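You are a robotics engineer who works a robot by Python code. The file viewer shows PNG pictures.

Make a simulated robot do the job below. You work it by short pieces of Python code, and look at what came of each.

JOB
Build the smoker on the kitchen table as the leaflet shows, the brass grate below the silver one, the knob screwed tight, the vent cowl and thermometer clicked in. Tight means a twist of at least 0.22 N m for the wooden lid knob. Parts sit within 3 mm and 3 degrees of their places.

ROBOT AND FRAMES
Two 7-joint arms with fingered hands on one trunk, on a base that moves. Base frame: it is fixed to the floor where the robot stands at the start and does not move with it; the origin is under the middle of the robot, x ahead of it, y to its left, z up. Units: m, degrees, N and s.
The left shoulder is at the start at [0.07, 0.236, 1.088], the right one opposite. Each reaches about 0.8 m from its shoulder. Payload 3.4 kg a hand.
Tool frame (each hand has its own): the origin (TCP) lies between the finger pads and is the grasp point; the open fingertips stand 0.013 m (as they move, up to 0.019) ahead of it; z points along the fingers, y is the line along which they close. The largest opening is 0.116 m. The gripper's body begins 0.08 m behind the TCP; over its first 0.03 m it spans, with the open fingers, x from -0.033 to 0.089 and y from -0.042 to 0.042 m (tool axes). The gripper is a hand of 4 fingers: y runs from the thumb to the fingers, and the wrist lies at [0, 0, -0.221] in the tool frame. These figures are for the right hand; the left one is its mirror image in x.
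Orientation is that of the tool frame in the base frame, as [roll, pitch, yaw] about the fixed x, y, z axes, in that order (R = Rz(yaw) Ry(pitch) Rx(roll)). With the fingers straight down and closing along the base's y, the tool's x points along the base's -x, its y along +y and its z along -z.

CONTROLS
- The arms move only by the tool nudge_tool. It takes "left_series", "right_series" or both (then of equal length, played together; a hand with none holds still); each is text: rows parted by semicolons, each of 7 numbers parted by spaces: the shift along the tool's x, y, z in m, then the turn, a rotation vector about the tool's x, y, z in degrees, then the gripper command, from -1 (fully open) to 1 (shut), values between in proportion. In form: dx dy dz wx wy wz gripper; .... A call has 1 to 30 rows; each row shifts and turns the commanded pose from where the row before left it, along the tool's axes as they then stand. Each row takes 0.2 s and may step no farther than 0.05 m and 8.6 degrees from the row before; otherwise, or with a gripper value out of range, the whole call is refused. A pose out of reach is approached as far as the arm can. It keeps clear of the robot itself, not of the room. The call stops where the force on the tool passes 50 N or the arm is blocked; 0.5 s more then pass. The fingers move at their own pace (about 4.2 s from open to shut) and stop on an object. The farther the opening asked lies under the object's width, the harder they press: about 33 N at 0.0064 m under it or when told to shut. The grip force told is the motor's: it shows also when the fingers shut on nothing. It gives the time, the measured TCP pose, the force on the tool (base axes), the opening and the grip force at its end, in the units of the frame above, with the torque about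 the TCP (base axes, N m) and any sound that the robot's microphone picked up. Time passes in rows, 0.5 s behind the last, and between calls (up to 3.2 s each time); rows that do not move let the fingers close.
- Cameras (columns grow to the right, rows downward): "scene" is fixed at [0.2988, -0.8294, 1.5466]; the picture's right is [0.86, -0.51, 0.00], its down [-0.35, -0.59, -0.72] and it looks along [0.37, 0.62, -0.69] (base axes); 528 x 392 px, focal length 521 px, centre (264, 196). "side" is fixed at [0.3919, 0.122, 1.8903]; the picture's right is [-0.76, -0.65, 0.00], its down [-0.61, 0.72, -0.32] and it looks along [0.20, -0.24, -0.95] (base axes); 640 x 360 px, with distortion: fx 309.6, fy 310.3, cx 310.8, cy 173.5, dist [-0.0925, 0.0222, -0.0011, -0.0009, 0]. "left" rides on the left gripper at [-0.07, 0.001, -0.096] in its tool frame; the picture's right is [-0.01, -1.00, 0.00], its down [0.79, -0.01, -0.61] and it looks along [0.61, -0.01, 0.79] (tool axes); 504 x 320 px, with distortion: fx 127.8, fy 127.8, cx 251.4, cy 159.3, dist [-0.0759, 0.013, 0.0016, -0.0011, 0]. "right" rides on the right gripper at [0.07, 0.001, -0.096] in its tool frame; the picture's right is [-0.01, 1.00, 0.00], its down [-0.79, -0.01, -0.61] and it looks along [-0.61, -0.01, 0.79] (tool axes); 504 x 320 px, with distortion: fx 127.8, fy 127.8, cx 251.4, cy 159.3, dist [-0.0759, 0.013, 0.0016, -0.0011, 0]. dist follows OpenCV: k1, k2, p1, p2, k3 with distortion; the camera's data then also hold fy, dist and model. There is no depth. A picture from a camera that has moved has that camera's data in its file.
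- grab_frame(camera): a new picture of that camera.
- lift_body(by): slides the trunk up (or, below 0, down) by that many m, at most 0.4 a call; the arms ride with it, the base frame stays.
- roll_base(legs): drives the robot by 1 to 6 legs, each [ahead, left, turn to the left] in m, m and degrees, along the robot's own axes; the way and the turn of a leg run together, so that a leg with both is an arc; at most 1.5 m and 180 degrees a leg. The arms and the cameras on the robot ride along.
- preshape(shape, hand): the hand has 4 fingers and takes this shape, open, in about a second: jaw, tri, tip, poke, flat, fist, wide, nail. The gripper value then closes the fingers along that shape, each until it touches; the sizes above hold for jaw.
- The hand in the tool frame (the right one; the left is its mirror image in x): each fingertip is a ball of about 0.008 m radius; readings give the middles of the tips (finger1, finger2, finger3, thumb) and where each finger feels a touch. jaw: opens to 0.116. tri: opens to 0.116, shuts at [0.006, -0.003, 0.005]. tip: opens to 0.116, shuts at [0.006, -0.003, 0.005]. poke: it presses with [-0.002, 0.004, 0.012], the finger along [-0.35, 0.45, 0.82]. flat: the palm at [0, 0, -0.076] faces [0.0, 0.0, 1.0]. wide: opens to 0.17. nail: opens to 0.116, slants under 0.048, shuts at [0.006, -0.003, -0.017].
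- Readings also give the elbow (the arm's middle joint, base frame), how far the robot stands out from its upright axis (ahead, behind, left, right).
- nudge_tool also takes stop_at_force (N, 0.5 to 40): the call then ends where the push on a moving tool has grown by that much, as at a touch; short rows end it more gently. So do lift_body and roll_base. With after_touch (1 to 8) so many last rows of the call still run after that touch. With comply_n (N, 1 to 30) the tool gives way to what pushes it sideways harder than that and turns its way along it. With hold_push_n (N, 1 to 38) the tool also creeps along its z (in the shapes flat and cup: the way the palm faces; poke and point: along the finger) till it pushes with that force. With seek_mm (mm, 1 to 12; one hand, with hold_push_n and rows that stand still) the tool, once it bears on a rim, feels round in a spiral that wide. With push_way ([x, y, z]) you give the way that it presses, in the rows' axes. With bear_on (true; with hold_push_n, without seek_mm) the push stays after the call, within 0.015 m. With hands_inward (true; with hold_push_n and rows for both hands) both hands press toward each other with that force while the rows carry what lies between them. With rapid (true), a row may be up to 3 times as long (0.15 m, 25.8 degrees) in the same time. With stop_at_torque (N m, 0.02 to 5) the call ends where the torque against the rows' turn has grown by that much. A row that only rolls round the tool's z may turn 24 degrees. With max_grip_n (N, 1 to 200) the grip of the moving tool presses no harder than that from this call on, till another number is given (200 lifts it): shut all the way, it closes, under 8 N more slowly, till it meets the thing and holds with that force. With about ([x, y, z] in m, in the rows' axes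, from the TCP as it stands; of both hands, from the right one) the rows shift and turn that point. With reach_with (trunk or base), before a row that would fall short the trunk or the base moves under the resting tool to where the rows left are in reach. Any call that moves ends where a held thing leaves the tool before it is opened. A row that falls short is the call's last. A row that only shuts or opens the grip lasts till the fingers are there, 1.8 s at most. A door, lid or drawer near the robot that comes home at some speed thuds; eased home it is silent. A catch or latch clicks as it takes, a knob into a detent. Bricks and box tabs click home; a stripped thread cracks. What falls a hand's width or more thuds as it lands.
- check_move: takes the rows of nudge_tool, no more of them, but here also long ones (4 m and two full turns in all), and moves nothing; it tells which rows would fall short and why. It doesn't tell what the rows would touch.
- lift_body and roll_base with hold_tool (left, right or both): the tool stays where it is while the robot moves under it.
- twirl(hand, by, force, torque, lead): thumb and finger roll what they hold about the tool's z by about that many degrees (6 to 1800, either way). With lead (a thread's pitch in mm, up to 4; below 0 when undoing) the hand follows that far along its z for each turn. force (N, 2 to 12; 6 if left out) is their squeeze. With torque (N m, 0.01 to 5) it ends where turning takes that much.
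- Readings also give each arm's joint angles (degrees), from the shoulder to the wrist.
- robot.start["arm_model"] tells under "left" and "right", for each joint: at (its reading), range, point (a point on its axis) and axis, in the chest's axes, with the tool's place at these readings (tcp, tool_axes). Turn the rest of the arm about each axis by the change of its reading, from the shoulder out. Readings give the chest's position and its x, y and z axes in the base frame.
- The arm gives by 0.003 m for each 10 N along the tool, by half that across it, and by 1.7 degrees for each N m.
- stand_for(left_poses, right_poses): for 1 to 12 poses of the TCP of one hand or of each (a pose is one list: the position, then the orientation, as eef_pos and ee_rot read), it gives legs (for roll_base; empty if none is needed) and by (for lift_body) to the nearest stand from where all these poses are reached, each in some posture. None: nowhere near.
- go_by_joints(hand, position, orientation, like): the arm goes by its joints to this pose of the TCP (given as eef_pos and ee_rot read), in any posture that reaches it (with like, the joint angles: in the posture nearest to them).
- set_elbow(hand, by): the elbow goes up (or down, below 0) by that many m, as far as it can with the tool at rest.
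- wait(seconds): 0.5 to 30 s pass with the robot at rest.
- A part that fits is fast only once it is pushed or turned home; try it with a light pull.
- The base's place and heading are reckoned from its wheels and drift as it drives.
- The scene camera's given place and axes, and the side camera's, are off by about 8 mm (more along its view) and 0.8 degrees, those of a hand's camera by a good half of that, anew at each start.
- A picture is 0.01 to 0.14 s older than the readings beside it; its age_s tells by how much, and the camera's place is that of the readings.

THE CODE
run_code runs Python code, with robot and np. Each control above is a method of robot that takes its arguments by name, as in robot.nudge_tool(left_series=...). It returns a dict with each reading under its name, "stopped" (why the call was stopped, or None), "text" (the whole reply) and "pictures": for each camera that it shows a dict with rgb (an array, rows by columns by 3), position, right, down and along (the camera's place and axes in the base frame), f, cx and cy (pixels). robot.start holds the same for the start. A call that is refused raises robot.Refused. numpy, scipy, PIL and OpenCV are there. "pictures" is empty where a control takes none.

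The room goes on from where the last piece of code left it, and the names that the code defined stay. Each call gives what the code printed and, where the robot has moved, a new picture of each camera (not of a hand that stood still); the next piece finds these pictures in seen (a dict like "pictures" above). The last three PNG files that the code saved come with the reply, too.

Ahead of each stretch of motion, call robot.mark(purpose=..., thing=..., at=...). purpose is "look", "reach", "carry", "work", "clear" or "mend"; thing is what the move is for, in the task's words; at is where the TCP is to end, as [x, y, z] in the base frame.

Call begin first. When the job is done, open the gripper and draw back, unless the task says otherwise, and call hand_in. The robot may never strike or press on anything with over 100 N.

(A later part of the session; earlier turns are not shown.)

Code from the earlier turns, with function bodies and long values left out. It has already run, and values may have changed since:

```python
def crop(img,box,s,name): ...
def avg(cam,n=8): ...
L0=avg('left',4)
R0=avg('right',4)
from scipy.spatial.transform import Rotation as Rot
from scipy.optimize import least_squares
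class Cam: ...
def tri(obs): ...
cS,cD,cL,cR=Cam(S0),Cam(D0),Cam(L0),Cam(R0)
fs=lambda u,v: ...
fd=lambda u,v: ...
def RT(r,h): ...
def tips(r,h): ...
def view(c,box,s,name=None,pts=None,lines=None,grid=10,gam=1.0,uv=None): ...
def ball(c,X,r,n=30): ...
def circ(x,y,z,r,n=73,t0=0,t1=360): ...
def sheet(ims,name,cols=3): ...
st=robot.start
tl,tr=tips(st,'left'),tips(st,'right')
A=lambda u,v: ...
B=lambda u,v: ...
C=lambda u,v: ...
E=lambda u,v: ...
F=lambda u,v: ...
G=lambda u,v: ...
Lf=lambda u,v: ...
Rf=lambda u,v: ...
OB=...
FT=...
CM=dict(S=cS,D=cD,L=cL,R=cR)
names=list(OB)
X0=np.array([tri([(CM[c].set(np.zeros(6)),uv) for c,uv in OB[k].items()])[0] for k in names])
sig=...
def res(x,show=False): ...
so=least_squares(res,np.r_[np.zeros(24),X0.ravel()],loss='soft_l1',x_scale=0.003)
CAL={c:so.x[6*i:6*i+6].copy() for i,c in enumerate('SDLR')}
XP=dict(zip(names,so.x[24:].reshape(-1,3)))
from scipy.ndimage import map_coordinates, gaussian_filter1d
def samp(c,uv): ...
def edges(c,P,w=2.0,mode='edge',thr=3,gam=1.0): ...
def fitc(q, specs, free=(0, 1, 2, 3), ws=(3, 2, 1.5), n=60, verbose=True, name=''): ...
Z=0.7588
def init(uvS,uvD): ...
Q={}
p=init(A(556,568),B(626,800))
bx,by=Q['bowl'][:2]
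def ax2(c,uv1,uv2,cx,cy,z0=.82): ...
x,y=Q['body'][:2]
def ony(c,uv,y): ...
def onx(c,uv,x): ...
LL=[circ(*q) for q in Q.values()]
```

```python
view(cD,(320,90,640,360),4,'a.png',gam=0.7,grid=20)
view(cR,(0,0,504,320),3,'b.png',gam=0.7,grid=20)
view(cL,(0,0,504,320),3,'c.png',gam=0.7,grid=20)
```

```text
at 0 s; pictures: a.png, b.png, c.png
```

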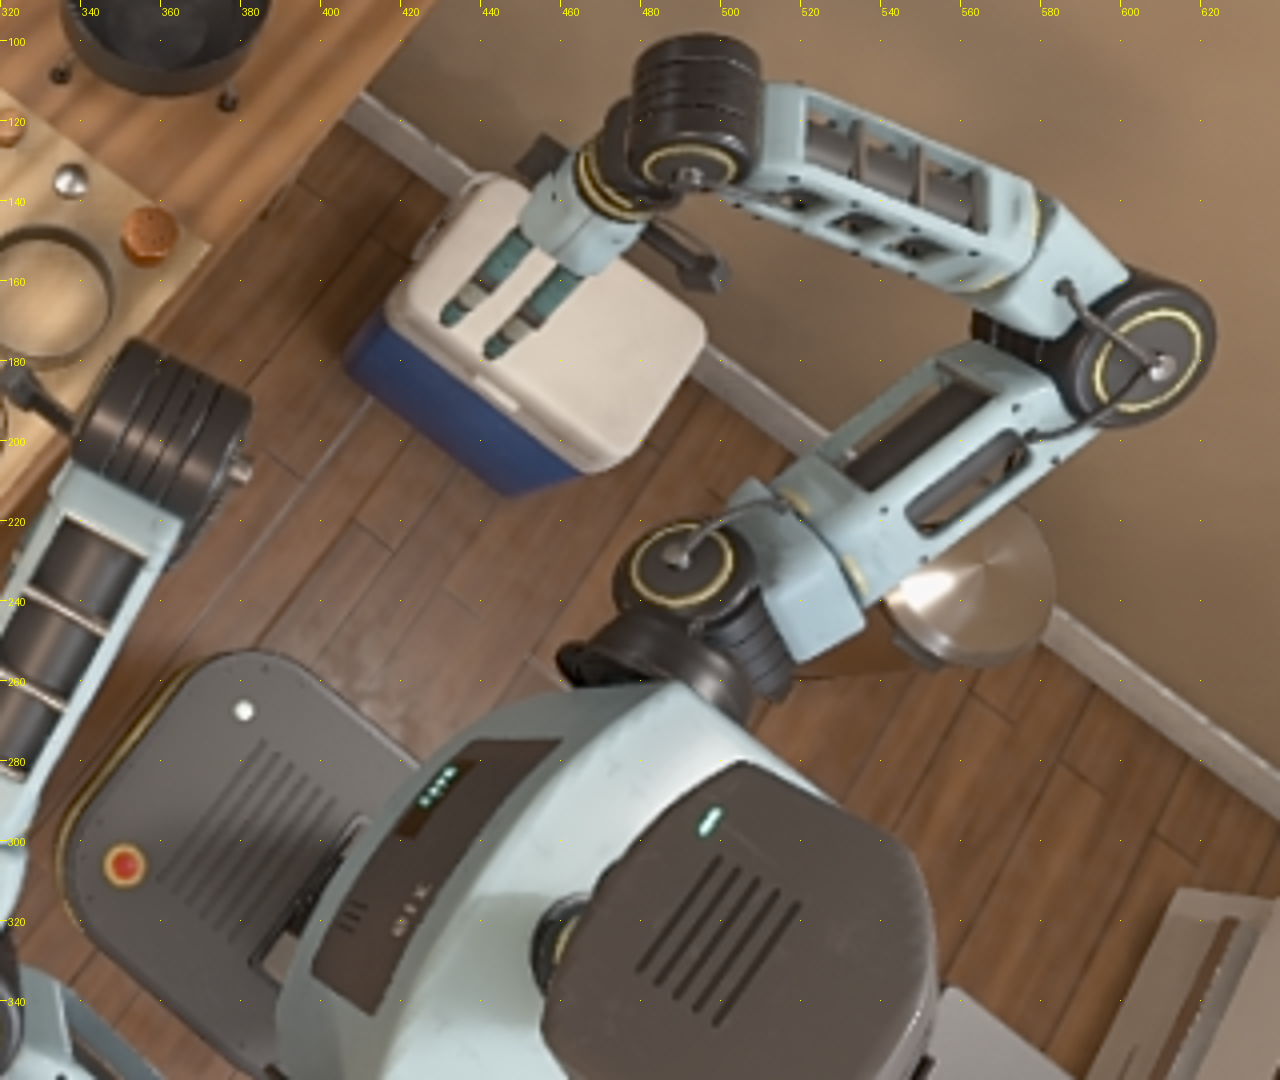

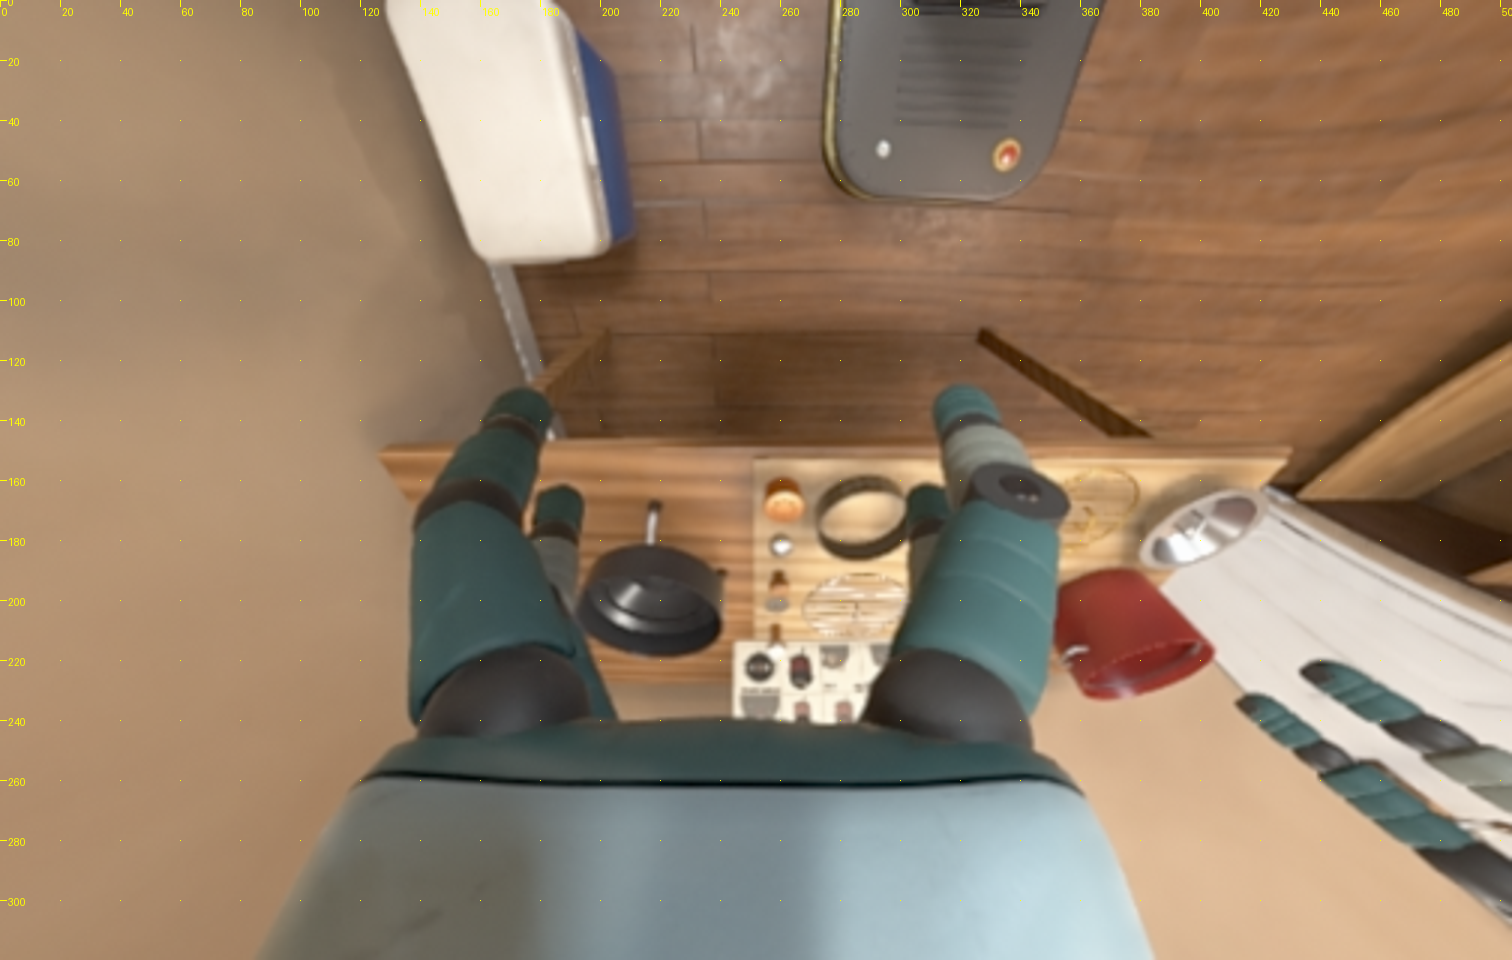

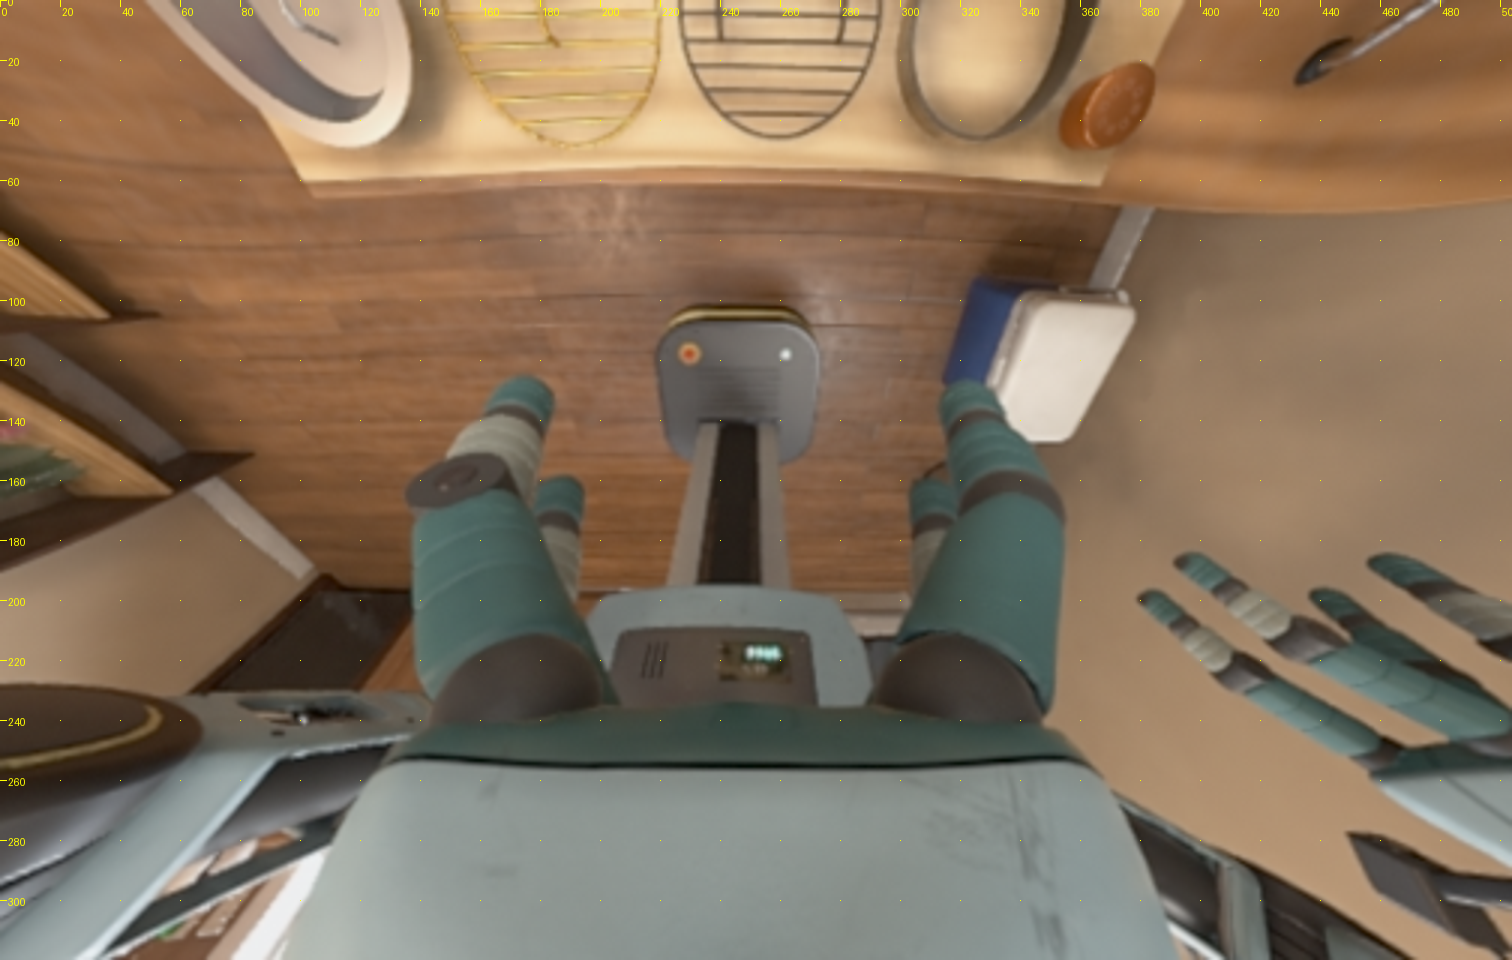

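```python
H4=lambda u,v:(320+u/4,90+v/4); T3=lambda u,v:(u/3,v/3)
print('cooler',cD.onz(H4(343,365),0),cD.onz(H4(510,497),0),cL.onz(T3(975,281),0),cR.onz(T3(635,235),0))
print('wall',cD.onz(H4(345,118),0),cD.onz(H4(1040,640),0))
print('legs',cR.onz(T3(983,333),0),cR.onz(T3(603,335),0))
print('base front',cD.onz(H4(120,750),.2),cD.onz(H4(160,990),.2),cR.onz(T3(930,200),.24),cR.onz(T3(822,100),.2))
print('display',tri([(cD,H4(438,786)),(cL,T3(762,653))]),'chest bottom',onx(cL,T3(735,587),.11))
print('shelf',cL.onz(T3(160,315),0),cL.onz(T3(253,455),0))
AM=st['arm_model']
def fk(h,q):
    m=AM[h]; Rm=np.eye(3); t=np.zeros(3); P=[]
    for i in range(7):
        a=np.array(m['axis'][i]); a=a/np.linalg.norm(a); p=np.array(m['point'][i])
        P.append(Rm@p+t)
        Ri=Rot.from_rotvec(a*np.radians(q[i]-m['at'][i])).as_matrix()
        t=Rm@(p-Ri@p)+t; Rm=Rm@Ri
    return Rm@np.array(m['tcp'])+t, Rm@np.array(m['tool_axes']).T, np.array(P)
for h in ('left','right'):
    P=np.array(AM[h]['point']); print(h,np.linalg.norm(P[3]-P[1]),np.linalg.norm(P[5]-P[3]))
def Rz(a): return Rot.from_euler('z',a,degrees=True).as_matrix()
DOWN=np.diag([-1.,1,-1])
def down(a=0): return Rz(a)@DOWN
def ik(h,stand,p,R,q0=None,w=0.0):
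    Rb=Rz(stand[2]); pc=Rb.T@(np.array(p)-[stand[0],stand[1],stand[3]]); Rc=Rb.T@R
    rg=np.array(AM[h]['range']); mid=rg.mean(1); hw=(rg[:,1]-rg[:,0])/2
    q0=np.array(AM[h]['at'] if q0 is None else q0)
    def f(q):
        a,b,_=fk(h,q); return np.r_[(a-pc)*1000,np.degrees(Rot.from_matrix(b.T@Rc).as_rotvec())*3,((q-mid)/hw)**4*1.0,(q-q0)*.004]
    o=least_squares(f,np.clip(q0,rg[:,0]+.1,rg[:,1]-.1),bounds=(rg[:,0],rg[:,1]))
    P=fk(h,o.x)[2]@Rb.T+[stand[0],stand[1],stand[3]]
    return o.x,np.linalg.norm(o.fun[:6]),P
def rep(h,stand,L):
    q=None
    for nm,p,a in L:
        q,e,P=ik(h,stand,p,down(a),q); print(h,nm.ljust(8),np.round(q).astype(int),'err',round(e,1),'elbow',P[3].round(2),'d',round(np.linalg.norm(P[5]-P[1]),3))
sA=(.32,.10,0,1.12)
rep('right',sA,[('cg',(.601,-.058,.785),0),('bowl hi',(.6835,-.511,.95),0),('bowl',(.6835,-.511,.85),0),('ring',(.591,-.218,.77),0),('can',(.551,-.331,.785),0),('body',(.8215,.163,.895),0),('body hi',(.8215,.163,1.06),0)])
rep('left',sA,[('body',(.8215,.36,.895),0),('body hi',(.8215,.36,1.06),0)])
sB=(.29,-.22,-30,1.2)
rep('right',sB,[('body hi',(.6835,-.61,1.06),0),('body',(.6835,-.61,1.0),0),('hold',(.63,-.56,1.08),0)])
rep('left',sB,[('body hi',(.6835,-.413,1.06),0),('body',(.6835,-.413,1.0),0),('pan',(.606,.3,.79),0),('mid',(.65,-.1,1.0),0),('over',(.6835,-.511,1.1),0),('in',(.6835,-.511,.925),0),('bg',(.601,.12,.785),0),('sg',(.82,-.192,.785),0),('lid',(.82,.02,.83),0),('over',(.6835,-.511,1.15),0),('th',(.88,-.332,.81),0),('cowl',(.646,-.332,.78),0)])
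```

```text
cooler [ 0.2951 -0.6823  0.    ] [-0.0302 -0.678  -0.    ] [ 0.2873 -0.6837  0.    ] [ 0.3023 -0.6796  0.    ]
wall [ 0.5423 -1.0446 -0.    ] [-0.825  -1.0386  0.    ]
legs [0.5584 0.3339 0.    ] [ 0.5649 -0.8236  0.    ]
base front [0.2256 0.0152 0.2   ] [0.0061 0.209  0.2   ] [ 0.2216 -0.0091  0.24  ] [ 0.063  -0.2364  0.2   ]
display (array([ 0.1274, -0.0496,  1.0126]), [array([-0.3,  0.3]), array([0.3, 0.1])]) chest bottom [ 0.11   -0.019   0.9238]
shelf [0.2088 1.8693 0.    ] [-0.3371  2.0357  0.    ]
left 0.27496270656218086 0.30482681968619496
right 0.27492278916088425 0.30484569867393574
right cg       [  35   55  -64  140 -125   97  165] err 0.0 elbow [ 0.5  -0.34  0.98] d 0.254
right bowl hi  [ 11 107 -21  79 -72  84  74] err 0.0 elbow [ 0.4  -0.4   1.19] d 0.481
right bowl     [ -2 103 -23  79 -72  69  74] err 0.0 elbow [ 0.42 -0.4   1.17] d 0.481
right ring     [   7   98  -41  140 -112   62  142] err 0.0 elbow [ 0.41 -0.41  1.14] d 0.255
right can      [ 27 120 -70 134 -96  44 113] err 0.0 elbow [ 0.35 -0.39  1.23] d 0.28
right body     [ 95  -3 -98  61 -81  85 153] err 0.0 elbow [ 0.66 -0.09  1.14] d 0.526
right body hi  [ 118   -8 -105   48  -57   95  144] err 0.0 elbow [ 0.63 -0.07  1.24] d 0.55
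left body     [ 96  53 -99  95 -87  86 -49] err 0.0 elbow [0.58 0.54 1.14] d 0.434
left body hi  [ 124   46 -110   85  -68   98  -53] err 0.0 elbow [0.57 0.52 1.23] d 0.463
right body hi  [-66 147  70  85 -70  83 107] err 13.2 elbow [ 0.36 -0.68  1.29] d 0.466
right body     [-66 147  61  89 -69  71 108] err 17.8 elbow [ 0.36 -0.68  1.29] d 0.453
right hold     [-55 147  65  98 -62  82 116] err 0.0 elbow [ 0.35 -0.67  1.33] d 0.424
left body hi  [ 112   21 -101   95  -69   85   11] err 0.0 elbow [ 0.72 -0.11  1.3 ] d 0.432
left body     [ 105   21 -103   97  -77   81   14] err 0.0 elbow [ 0.73 -0.11  1.26] d 0.425
left pan      [  48  125 -122   99  -54   25 -117] err 0.0 elbow [0.49 0.21 1.28] d 0.419
left mid      [  9 115 -10 144 -68  74 -15] err 27.0 elbow [0.6  0.16 1.31] d 0.234
left over     [-66 147  81 105 -72  64  11] err 97.6 elbow [ 0.73 -0.05  1.3 ] d 0.397
left in       [-66 147  57 113 -82  39  14] err 122.8 elbow [ 0.73 -0.05  1.28] d 0.367
left bg       [-36 125 -60 132 -37 -16 -97] err 0.0 elbow [0.67 0.11 1.3 ] d 0.289
left sg       [-66 147  16 100 -68  28 -19] err 10.8 elbow [ 0.73 -0.04  1.27] d 0.415
left lid      [-22 109 -20 107 -82  45 -46] err 0.0 elbow [0.65 0.15 1.26] d 0.388
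left over     [-66 147  87 102 -70  70  10] err 100.0 elbow [ 0.72 -0.05  1.3 ] d 0.407
left th       [-66 147  29  94 -69  30 -18] err 76.1 elbow [ 0.73 -0.04  1.27] d 0.435
left cowl     [ -66  147   31  125 -102   28   28] err 80.7 elbow [ 0.73 -0.04  1.27] d 0.319
at 0 s; pictures: none, as the robot has not moved
```

```python
def g_of(w): return float(np.clip(1-2*w/0.116,-1,1))
def rows_from(p0,R0,poses):
    out=[]; p,R=np.array(p0,float),R0
    for p1,R1,g in poses:
        d=R.T@(np.array(p1)-p); w=np.degrees(Rot.from_matrix(R.T@R1).as_rotvec())
        out.append(' '.join('%.5f'%v for v in d)+' '+' '.join('%.3f'%v for v in w)+' %.4f'%g); p,R=np.array(p1,float),R1
    return '; '.join(out)
last=st
def chk(h,stand,L,cur=(0,0,0)):
    p0,R0=RT(last,h); cz=last['chest position'][2]
    Rb=Rz(cur[2]-stand[2]); poses=[(Rb@(np.array(p)-[stand[0],stand[1],stand[3]-cz])+[cur[0],cur[1],0],Rb@down(a),-1) for nm,p,a in L]
    r=robot.check_move(**{h+'_series':rows_from(p0,R0,poses)}); print(h,r['text']); return r
LA=[('cg hi',(.601,-.058,.9),0),('cg',(.601,-.058,.785),0),('cg hi',(.601,-.058,.9),0),('bowl hi',(.6835,-.511,.95),0),('bowl',(.6835,-.511,.85),0),('bowl hi',(.6835,-.511,.95),0),('ring',(.591,-.218,.77),0),('bowl hi',(.6835,-.511,.95),0),('can',(.551,-.331,.785),0),('bowl hi',(.6835,-.511,.95),0),('body',(.8215,.163,.895),0),('body hi',(.8215,.163,1.06),0)]
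r=chk('right',sA,LA); print(r.keys())
```

```text
right right hand would fall short: row 1, 2, 3, 4, 11, 12 (row 1: joint 4 at its end (1 is at the shoulder); short by 0.13 m and 0.0 degrees; the last pose is in reach with the trunk moved by 0.15 m; with reach_with the robot looks for a place from which the rows are in reach)
right fingertips at the last pose, as now bent (base frame): [[0.482, 0.129, 1.022], [0.52, 0.129, 1.022], [0.52, -0.003, 1.022], [0.482, -0.003, 1.022]]
dict_keys(['stopped', 'text', 'right hand would fall short', 'right fingertips at the last pose, as now bent (base frame)', 'pictures'])
at 0 s; pictures: scene, side
```

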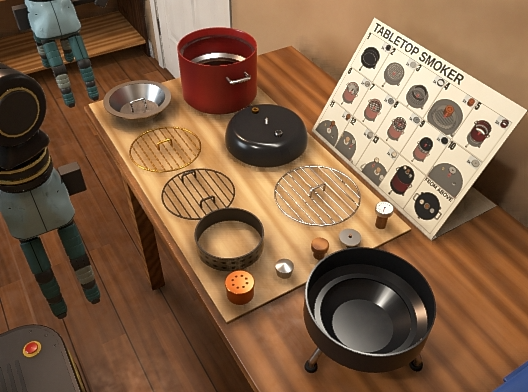

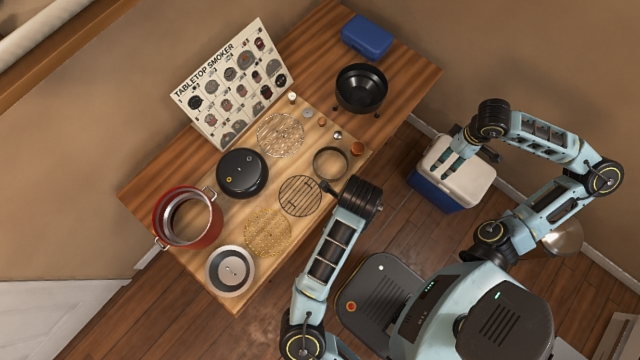

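```python
LA=[('cg hi',(.601,-.058,.9),0),('cg',(.601,-.058,.785),0),('cg hi',(.601,-.058,.9),0),('bowl hi',(.6835,-.511,.95),0),('bowl',(.6835,-.511,.85),0),('bowl hi',(.6835,-.511,.95),0),('ring',(.591,-.218,.77),0),('bowl hi',(.6835,-.511,.95),0),('can hi',(.551,-.331,.9),0),('can',(.551,-.331,.785),0),('bowl hi',(.6835,-.511,.95),0)]
def chk2(stand,LL,LR,cur=(0,0,0)):
    kw={}
    for h,L in (('left',LL),('right',LR)):
        p0,R0=RT(last,h); cz=last['chest position'][2]
        Rb=Rz(cur[2]-stand[2]); poses=[(Rb@(np.array(p)-[stand[0],stand[1],stand[3]-cz])+[cur[0],cur[1],0],Rb@down(a),-1) for nm,p,a in L]
        kw[h+'_series']=rows_from(p0,R0,poses)
    r=robot.check_move(**kw); print(r['text']); return r
for s in [(.2,0,0,1.0876),(.22,0,0,1.0876),(.2,0,0,1.18)]:
    chk2(s,[('p',(.65,.22,1.08),0)]*len(LA),LA)
def rep(h,stand,L,q):
    for nm,p,a in L:
        q,e,P=ik(h,stand,p,down(a),q); print(h,nm.ljust(8),np.round(q).astype(int),'err',round(e,1),'elbow',P[3].round(2),'d',round(np.linalg.norm(P[5]-P[1]),3))
rep('right',(.2,0,0,1.0876),LA,[90,50,-90,100,-90,90,120])
rep('right',(.2,0,0,1.0876),LA,AM['right']['at'])
```

```text
right hand would fall short: row 1, 2, 3 (row 1: joint 1, 2 at its end (1 is at the shoulder); short by 0.024 m and 0.0 degrees; another posture of the arm reaches the last pose; with reach_with the robot looks for a place from which the rows are in reach)
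left fingertips at the last pose, as now bent (base frame): [[0.467, 0.287, 1.075], [0.429, 0.287, 1.075], [0.429, 0.155, 1.075], [0.467, 0.155, 1.075]]
right fingertips at the last pose, as now bent (base frame): [[0.463, -0.445, 0.945], [0.501, -0.445, 0.945], [0.501, -0.577, 0.945], [0.463, -0.577, 0.945]]
right hand would fall short: row 1, 2, 3 (row 1: joint 1, 2 at its end (1 is at the shoulder); short by 0.018 m and 0.0 degrees; another posture of the arm reaches the last pose; with reach_with the robot looks for a place from which the rows are in reach)
left fingertips at the last pose, as now bent (base frame): [[0.447, 0.287, 1.075], [0.409, 0.287, 1.075], [0.409, 0.155, 1.075], [0.447, 0.155, 1.075]]
right fingertips at the last pose, as now bent (base frame): [[0.443, -0.445, 0.945], [0.481, -0.445, 0.945], [0.481, -0.577, 0.945], [0.443, -0.577, 0.945]]
right hand would fall short: row 1, 2, 3, 4, 7 (row 1: joint 1, 2 at its end (1 is at the shoulder); short by 0.052 m and 0.0 degrees; another posture of the arm reaches the last pose; with reach_with the robot looks for a place from which the rows are in reach)
left fingertips at the last pose, as now bent (base frame): [[0.467, 0.287, 0.982], [0.429, 0.287, 0.982], [0.429, 0.155, 0.982], [0.467, 0.155, 0.982]]
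right fingertips at the last pose, as now bent (base frame): [[0.464, -0.445, 0.853], [0.502, -0.445, 0.853], [0.502, -0.577, 0.853], [0.464, -0.577, 0.853]]
right cg hi    [ 120   26 -115  110  -67   72  164] err 0.0 elbow [ 0.5  -0.33  1.21] d 0.378
right cg       [ 83  30 -98 108 -99  81 169] err 0.0 elbow [ 0.52 -0.35  1.06] d 0.386
right cg hi    [ 120   26 -115  110  -68   72  164] err 0.0 elbow [ 0.5  -0.33  1.21] d 0.378
right bowl hi  [ 113   69 -106   70  -84   98   90] err 0.0 elbow [ 0.38 -0.48  1.13] d 0.506
right bowl     [ 92  72 -97  72 -88  86  91] err 0.0 elbow [ 0.38 -0.49  1.09] d 0.499
right bowl hi  [ 111   70 -103   70  -85   98   90] err 0.0 elbow [ 0.38 -0.48  1.13] d 0.506
right ring     [  75   62  -92  120 -104   80  150] err 0.0 elbow [ 0.42 -0.46  1.05] d 0.338
right bowl hi  [ 110   70 -102   70  -86   99   90] err 0.0 elbow [ 0.38 -0.48  1.12] d 0.506
right can hi   [ 94  88 -87 129 -86  95 131] err 0.0 elbow [ 0.3  -0.51  1.09] d 0.301
right can      [  68   87  -84  127 -101   78  131] err 0.0 elbow [ 0.31 -0.51  1.07] d 0.31
right bowl hi  [ 109   70 -101   70  -86   99   90] err 0.0 elbow [ 0.38 -0.48  1.12] d 0.506
right cg hi    [-66 147  71 114 -74  74 166] err 13.1 elbow [ 0.49 -0.36  1.18] d 0.363
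right cg       [-66 147  51 119 -84  50 168] err 39.8 elbow [ 0.5  -0.36  1.17] d 0.343
right cg hi    [-66 147  71 114 -74  74 166] err 13.1 elbow [ 0.49 -0.36  1.18] d 0.363
right bowl hi  [-38 123  23  70 -59  82  85] err 0.0 elbow [ 0.38 -0.46  1.2 ] d 0.506
right bowl     [-47 124  16  73 -55  66  84] err 0.0 elbow [ 0.4  -0.46  1.18] d 0.499
right bowl hi  [-36 124  19  70 -56  81  84] err 0.0 elbow [ 0.39 -0.45  1.2 ] d 0.506
right ring     [-57 136  32 120 -83  50 152] err 0.0 elbow [ 0.46 -0.41  1.18] d 0.338
right bowl hi  [-37 124  21  70 -58  82  84] err 0.0 elbow [ 0.38 -0.46  1.2 ] d 0.506
right can hi   [ -2 117  -2 129 -70  71 126] err 0.0 elbow [ 0.3  -0.48  1.21] d 0.301
right can      [-29 113   5 127 -89  58 133] err 0.0 elbow [ 0.34 -0.49  1.17] d 0.31
right bowl hi  [-37 124  20  70 -57  81  84] err 0.0 elbow [ 0.39 -0.46  1.2 ] d 0.506
at 0 s; pictures: scene, side
```

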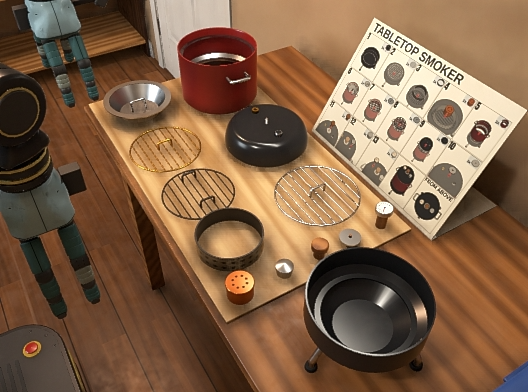

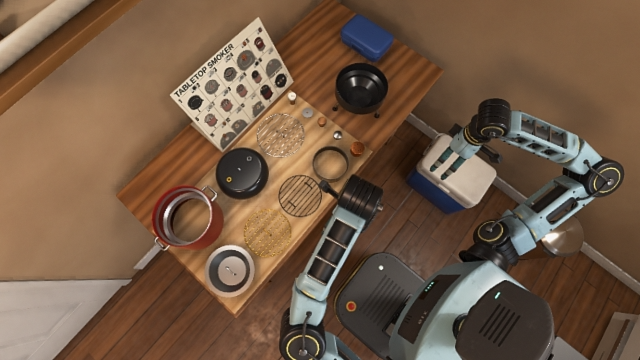

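```python
from scipy.spatial.transform import Slerp
def smooth(P,rad):
    P=[np.array(p,float) for p in P]; out=[P[0]]
    for i in range(1,len(P)-1):
        a,b=P[i-1]-P[i],P[i+1]-P[i]; la,lb=np.linalg.norm(a),np.linalg.norm(b)
        r=rad[i-1] if hasattr(rad,'__len__') else rad
        ra=min(r,la*(1 if i==1 else .5)); rb=min(r,lb*(1 if i==len(P)-2 else .5))
        s,e=P[i]+a/la*ra,P[i]+b/lb*rb
        out+=[(1-t)**2*s+2*t*(1-t)*P[i]+t*t*e for t in np.linspace(0,1,15)]
    out.append(P[-1]); return np.array(out)
def prof(n,ai,ao):
    v=np.array([min(1,(i+.7)/ai,(n-i-.3)/ao) for i in range(n)]); return np.cumsum(v)/v.sum()
def plan(p0,R0,way,R1,g0,g1,step=.045,rad=.06,n=None,ai=3,ao=4,gspan=(0,.8)):
    P=smooth([p0]+list(way),rad); s=np.r_[0,np.cumsum(np.linalg.norm(np.diff(P,axis=0),axis=1))]
    ang=np.degrees(Rot.from_matrix(R0.T@R1).magnitude())
    if n is None:
        n=1
        while np.diff(np.r_[0,prof(n,ai,ao)]).max()*max(s[-1]/step,ang/8)>1: n+=1
    u=prof(n,ai,ao); sl=Slerp([0,1.0000001],Rot.from_matrix([R0,R1]))
    return [(np.array([np.interp(k*s[-1],s,P[:,j]) for j in range(3)]),sl(k).as_matrix(),g0+(g1-g0)*np.clip(((i+1)/n-gspan[0])/(gspan[1]-gspan[0]),0,1)) for i,k in enumerate(u)]
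GR={'left':-1.,'right':-1.}
LOG=[]
def brief(r,hs=('left','right')):
    print('t',r.get('clock'),'stopped:',r['stopped'])
    for h in hs:
        print(' ',h,{k[len(h)+1:]:v for k,v in r.items() if k.startswith(h+'_')})
    print('  ',{k:v for k,v in r.items() if not k.startswith(('left_','right_')) and k not in ('text','pictures','stopped','clock','chest axes','stands out','trunk travel left (down, up)')})
def upd(r,hs=('left','right')):
    global last
    last={**last,**r}; LOG.append(r); brief(r,hs); return r
def run(h,poses,**kw):
    p0,R0=RT(last,h); r=robot.nudge_tool(**{h+'_series':rows_from(p0,R0,poses)},**kw); GR[h]=poses[-1][2]; return upd(r,(h,))
def move(h,way,R1=None,g=None,tail=0,kw={},**pk):
    p0,R0=RT(last,h); ps=plan(p0,R0,way,R0 if R1 is None else R1,GR[h],GR[h] if g is None else g,**pk)
    return run(h,ps+[ps[-1]]*tail,**kw)
def mark(p,t,at): robot.mark(purpose=p,thing=t,at=[float(round(v,4)) for v in at])
mark('clear','left hand, making room for the charcoal grate',[.47,.22,1.08])
move('left',[(.47,.22,1.08)],down(0),g=g_of(.04))
mark('reach','charcoal grate',[.601,-.0575,.86])
upd(robot.roll_base(legs=[[.19,-.05,0]]))
```

```text
t 3.1 stopped: None
  left {'eef_pos': [0.4683, 0.2186, 1.081], 'ee_rot': [179.9, -0.1, 180.0], 'ft_force': [0.1, 0.9, 0.3], 'ft_torque': [0.0, 0.01, -0.03], 'grip_width': 0.0406, 'finger_force': 0.0, 'shape': 'jaw', 'fingertips': [[-0.0184, 0.0283, 0.0044], [0.0185, 0.0282, 0.0056], [0.0196, -0.0279, 0.0042], [-0.019, -0.0284, 0.0039]], 'joint angles': [121.5, 45.1, -94.2, 89.3, -67.5, 108.1, -43.0], 'elbow': [0.2553, 0.4111, 1.1987]}
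   {"left joints allow a turn about the tool's z of": [130.0, -230.0], 'robot x, y, heading': [-0.0006, -0.0008, 0.3], 'chest position': [0.002, -0.0015, 1.088]}
t 5.5 stopped: None
  left {'eef_pos': [0.6596, 0.1702, 1.0816], 'ee_rot': [179.9, 0.0, -179.9], 'ft_force': [-0.5, -0.1, 0.3], 'ft_torque': [-0.01, -0.01, -0.02], 'grip_width': 0.0406, 'finger_force': 0.0, 'shape': 'jaw', 'fingertips': [[-0.0184, 0.0283, 0.0044], [0.0185, 0.0282, 0.0056], [0.0196, -0.0279, 0.0042], [-0.019, -0.0284, 0.0039]], 'joint angles': [121.5, 45.1, -94.2, 89.3, -67.5, 108.2, -43.1], 'elbow': [0.4449, 0.3598, 1.1946]}
  right {'eef_pos': [0.4854, -0.4214, 1.0664], 'ee_rot': [179.8, -0.2, -179.9], 'ft_force': [0.1, 0.1, 0.1], 'ft_torque': [-0.02, 0.04, -0.02], 'grip_width': 0.1159, 'finger_force': 0.0, 'shape': 'jaw', 'fingertips': [[0.0195, 0.0662, 0.0046], [-0.0194, 0.0661, 0.005], [-0.0193, -0.0663, 0.005], [0.019, -0.0655, 0.0046]], 'joint angles': [36.4, 119.9, -8.2, 122.9, -52.2, 101.1, 114.7], 'elbow': [0.2049, -0.526, 1.2119]}
   {'robot x, y, heading': [0.1923, -0.0503, 0.0], 'chest position': [0.1936, -0.0512, 1.0885]}
at 6 s; pictures: scene, right, left, side
```

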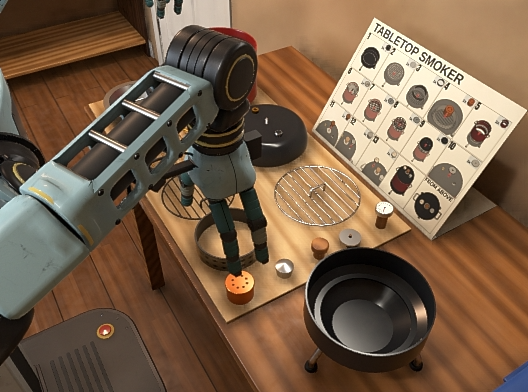

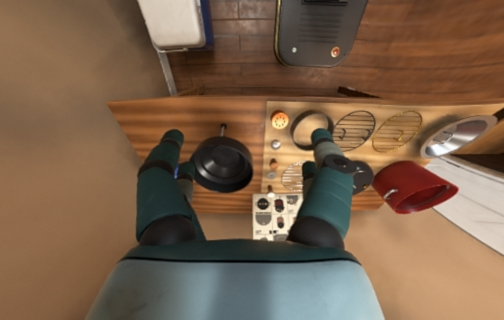

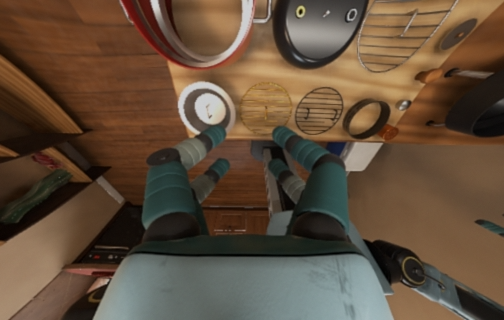

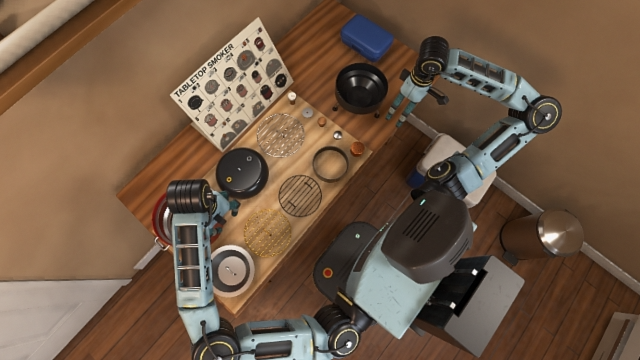

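```python
SN={}
def snap(tag,cams=('scene','side','left','right'),n=3):
    d={'r':{k:v for k,v in last.items() if k!='pictures'}}
    for c in cams: d[c]=avg(c,n)
    SN[tag]=d; return d
snap('A0')
q1,e,P=ik('right',(.1936,-.0512,0,1.0885),(.601,-.0575,.86),down(180),[100,20,-100,100,-80,80,-15]); print(q1,e)
q0=np.array(last['right_joint angles'])
for t in np.linspace(0,1,11):
    p,R,P=fk('right',q0+(q1-q0)*t); print(p+[.1936,-.0512,1.0885],R[:,2])
view(Cam(SN['A0']['left'],CAL['L']),(100,0,504,200),4,'a.png',lines=[circ(*q) for k,q in Q.items() if not k.startswith('b_') and k!='bowl'],grid=0)
```

```text
[ 100.7724   18.9972 -102.3968  101.7806  -81.5733   79.3028   -9.1241] 0.000893427545704955
[ 0.4823 -0.4222  1.0674] [ 0.0011 -0.0022 -1.    ]
[ 0.5069 -0.4152  1.0404] [ 0.0326  0.1618 -0.9863]
[ 0.5341 -0.3941  1.0136] [ 0.0374  0.2977 -0.9539]
[ 0.5611 -0.3595  0.9894] [ 0.0159  0.3986 -0.917 ]
[ 0.5843 -0.3137  0.969 ] [-0.0258  0.4594 -0.8878]
[ 0.6007 -0.2604  0.952 ] [-0.0773  0.4772 -0.8754]
[ 0.6088 -0.2049  0.9368] [-0.1246  0.4514 -0.8836]
[ 0.6091 -0.1524  0.9209] [-0.1527  0.384  -0.9106]
[ 0.6045 -0.1081  0.9026] [-0.1474  0.2802 -0.9486]
[ 0.6    -0.0758  0.8816] [-0.098   0.1484 -0.9841]
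[ 0.601  -0.0575  0.86  ] [ 0.  0. -1.]
at 6 s; pictures: a.png
```

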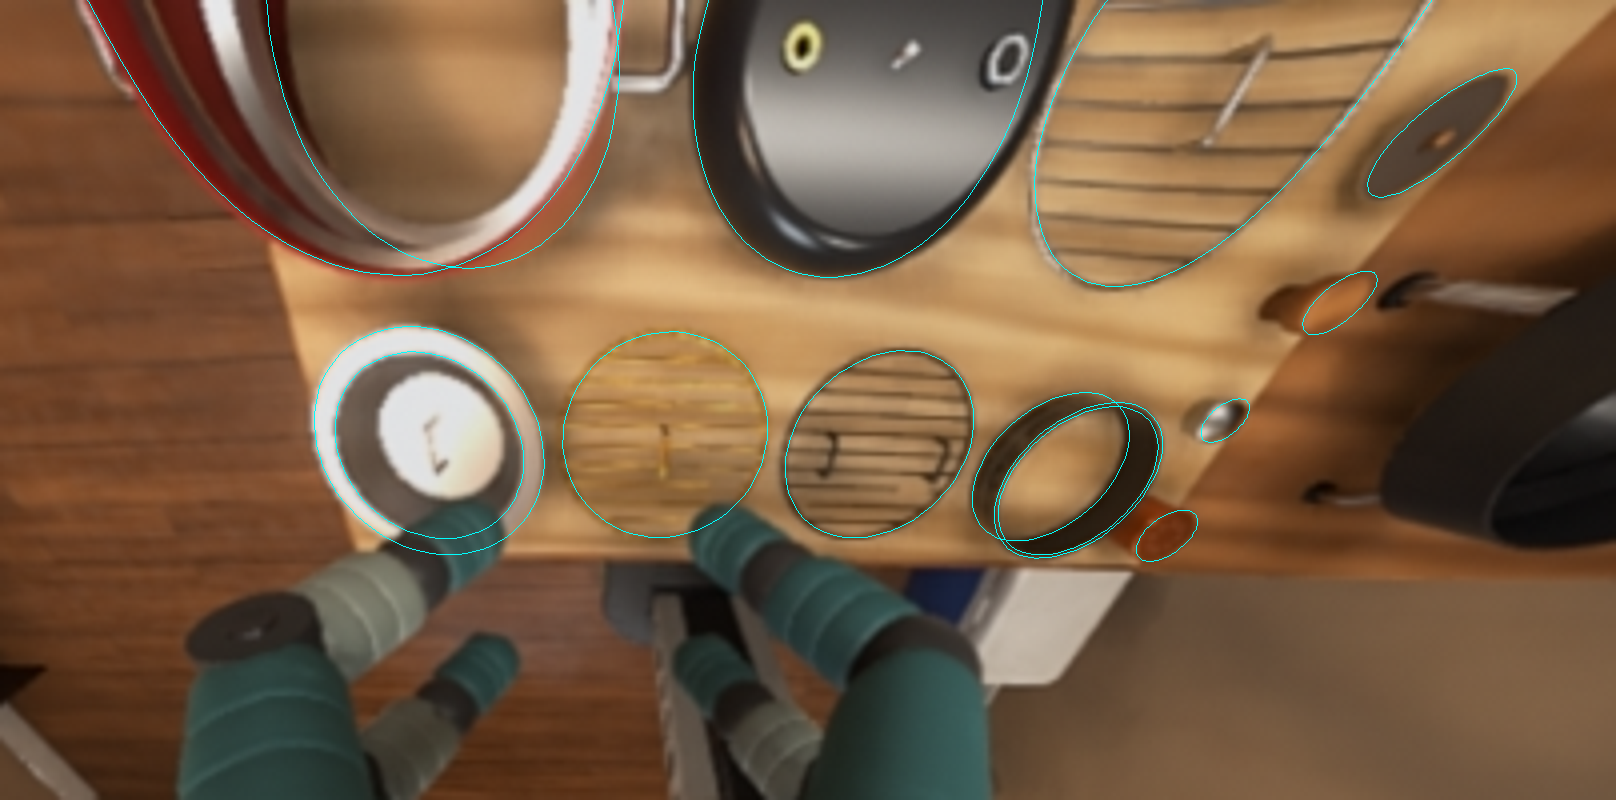

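```python
mark('reach','charcoal grate',[.601,-.0575,.845])
upd(robot.go_by_joints(hand='right',position=[.601,-.0575,.845],orientation=[180,0,0],like=[float(v) for v in q1]),('right',))
snap('A1',('scene','side','right'))
c=Cam(SN['A1']['right'],CAL['R'])
view(c,(60,0,444,240),4,'a.png',lines=[circ(*Q[k]) for k in ('cg','bg','ring','ringb','can','pan')]+[ball(c,t,.008) for t in tips(last,'right')],grid=0)
```

```text
t 9.2 stopped: None
  right {'eef_pos': [0.6006, -0.0566, 0.8446], 'ee_rot': [180.0, 0.0, 0.1], 'ft_force': [-0.1, 0.2, -0.1], 'ft_torque': [-0.03, 0.01, -0.02], 'grip_width': 0.1159, 'finger_force': 0.1, 'shape': 'jaw', 'fingertips': [[0.0195, 0.0662, 0.0046], [-0.0194, 0.0661, 0.005], [-0.0193, -0.0663, 0.005], [0.019, -0.0655, 0.0046]], 'joint angles': [98.8, 19.2, -102.6, 102.6, -84.1, 78.9, -8.1], 'elbow': [0.5282, -0.3487, 1.1256]}
   {'robot x, y, heading': [0.1923, -0.0503, 0.0], 'chest position': [0.195, -0.0493, 1.0881]}
at 9 s; pictures: scene, right, side, a.png
```

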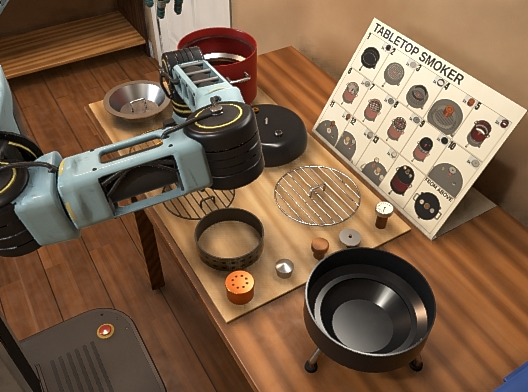

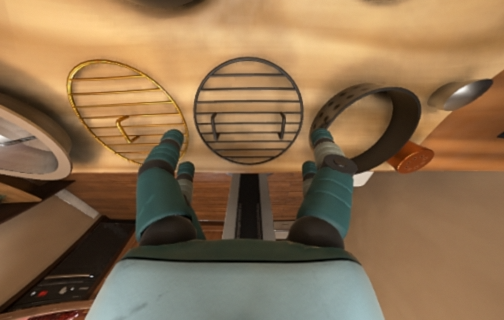

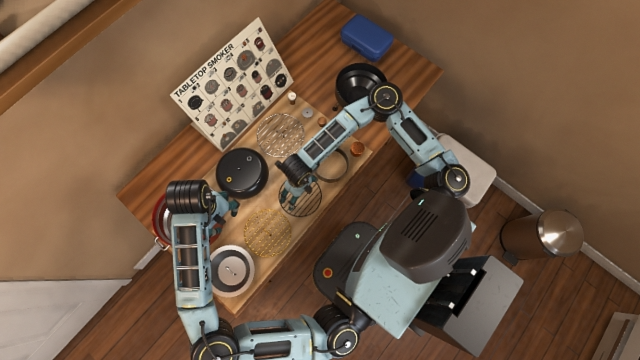

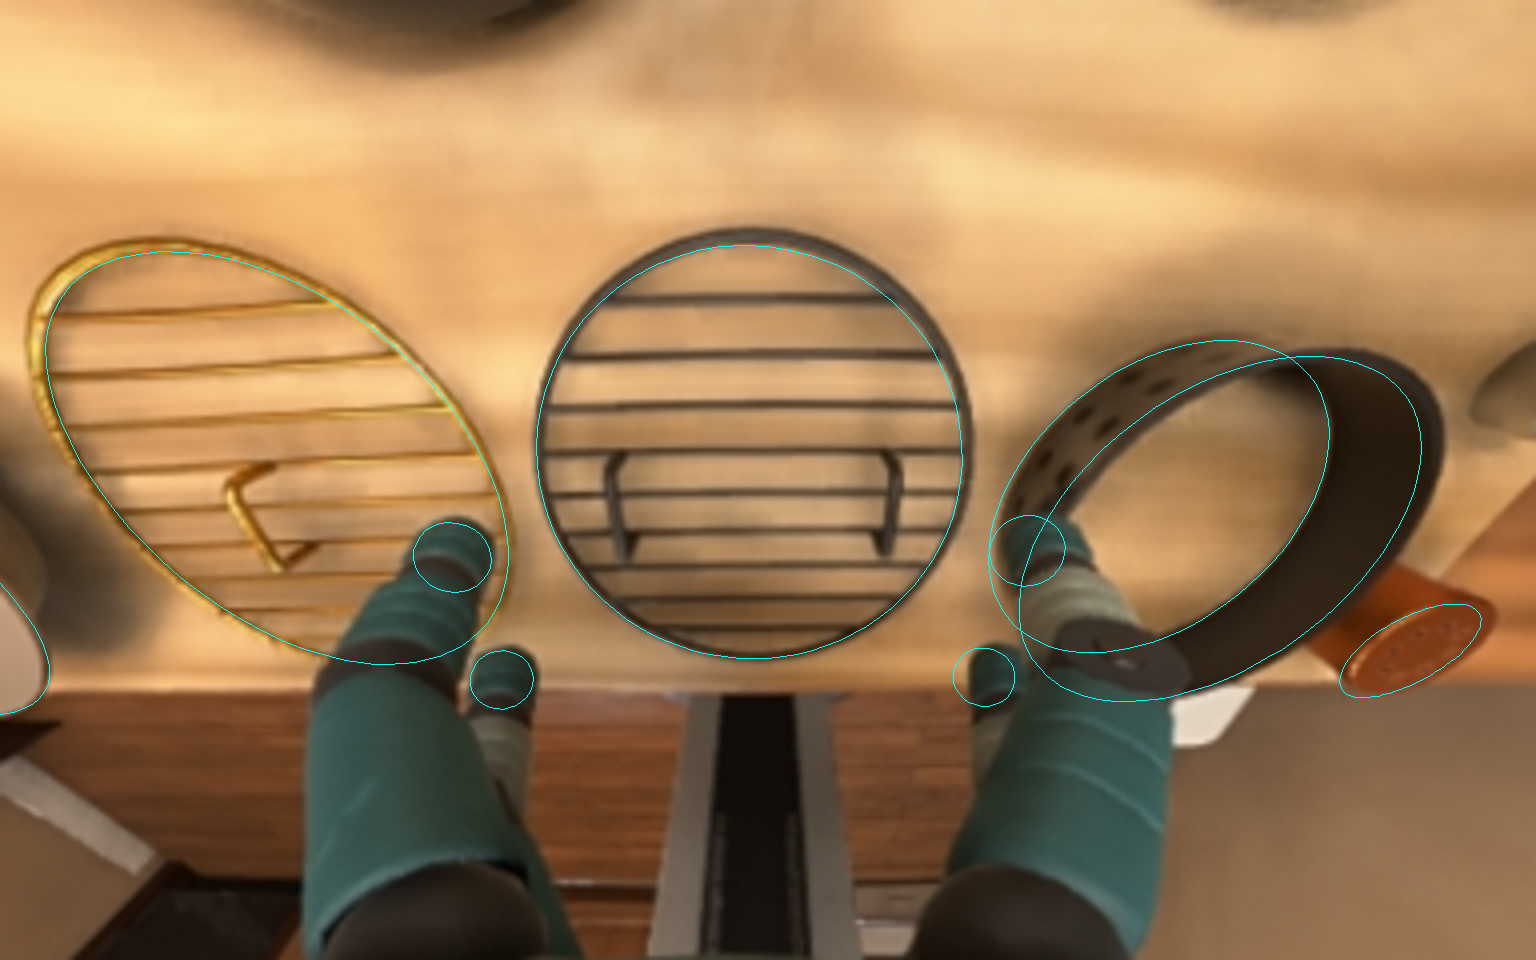

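```python
for r_,p,h in [(st,R0,'right'),(SN['A0']['r'],SN['A0']['right'],'right'),(SN['A1']['r'],SN['A1']['right'],'right'),(SN['A1']['r'],seen['right'],'right'),(st,L0,'left'),(SN['A0']['r'],SN['A0']['left'],'left')]:
    pp,RR=RT(r_,h); c=Cam(p); print(h,RR.T@(c.p0-pp),(c.R0@RR).ravel(),c.fx,c.cx,c.cy)
    print(Cam(p,CAL[h[0].upper()]).proj(tips(r_,h)).ravel())
print(CAL)
sheet([view(Cam(p),(150,115,350,195),7) for p in (R0,SN['A1']['right'])],'a.png',1)
```

```text
right [ 0.0689 -0.0011 -0.0946] [-0.01    0.9999  0.0011 -0.7932 -0.0072 -0.6089 -0.6088 -0.0069  0.7933] 127.8 251.4 159.3
[321.0577 136.1833 309.412  168.5333 186.5165 169.2242 174.13   137.798 ]
right [ 0.0693 -0.0003 -0.0956] [-0.0079  1.      0.0038 -0.7931 -0.0039 -0.609  -0.609  -0.0078  0.7931] 127.8 251.4 159.3
[319.8379 136.267  308.396  168.3858 186.411  168.6625 174.2123 137.4365]
right [ 0.0713  0.0011 -0.0965] [-0.0086  1.     -0.0009 -0.7948 -0.0074 -0.6069 -0.6069 -0.0045  0.7948] 127.8 251.4 159.3
[316.607  137.8131 305.8879 169.279  185.5555 169.9751 173.3761 139.4199]
right [ 0.0713  0.0011 -0.0965] [-0.0086  1.     -0.0009 -0.7948 -0.0074 -0.6069 -0.6069 -0.0045  0.7948] 127.8 251.4 159.3
[316.607  137.8131 305.8879 169.279  185.5555 169.9751 173.3761 139.4199]
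left [-0.0689 -0.0005 -0.0957] [-0.0096 -1.      0.0013  0.7941 -0.0084 -0.6077  0.6077 -0.0048  0.7942] 127.8 251.4 159.3
[173.9343 132.8683 186.5755 166.585  311.1686 167.0168 322.7433 134.9351]
left [-0.0691  0.0014 -0.0953] [-0.0096 -1.     -0.0005  0.7938 -0.0073 -0.6081  0.6081 -0.0062  0.7938] 127.8 251.4 159.3
[217.667  134.5422 223.3019 165.9686 276.9013 167.8719 283.2471 134.5927]
{'S': array([-0.0021, -0.0046,  0.0027, -0.0097,  0.0076,  0.0001]), 'D': array([ 0.0007,  0.0059,  0.0185, -0.0093, -0.0048,  0.0004]), 'L': array([ 0.0017,  0.0003, -0.0001, -0.006 ,  0.0009,  0.0025]), 'R': array([ 0.0054, -0.0012, -0.0025, -0.0022,  0.0032, -0.0007])}
at 9 s; pictures: a.png
```

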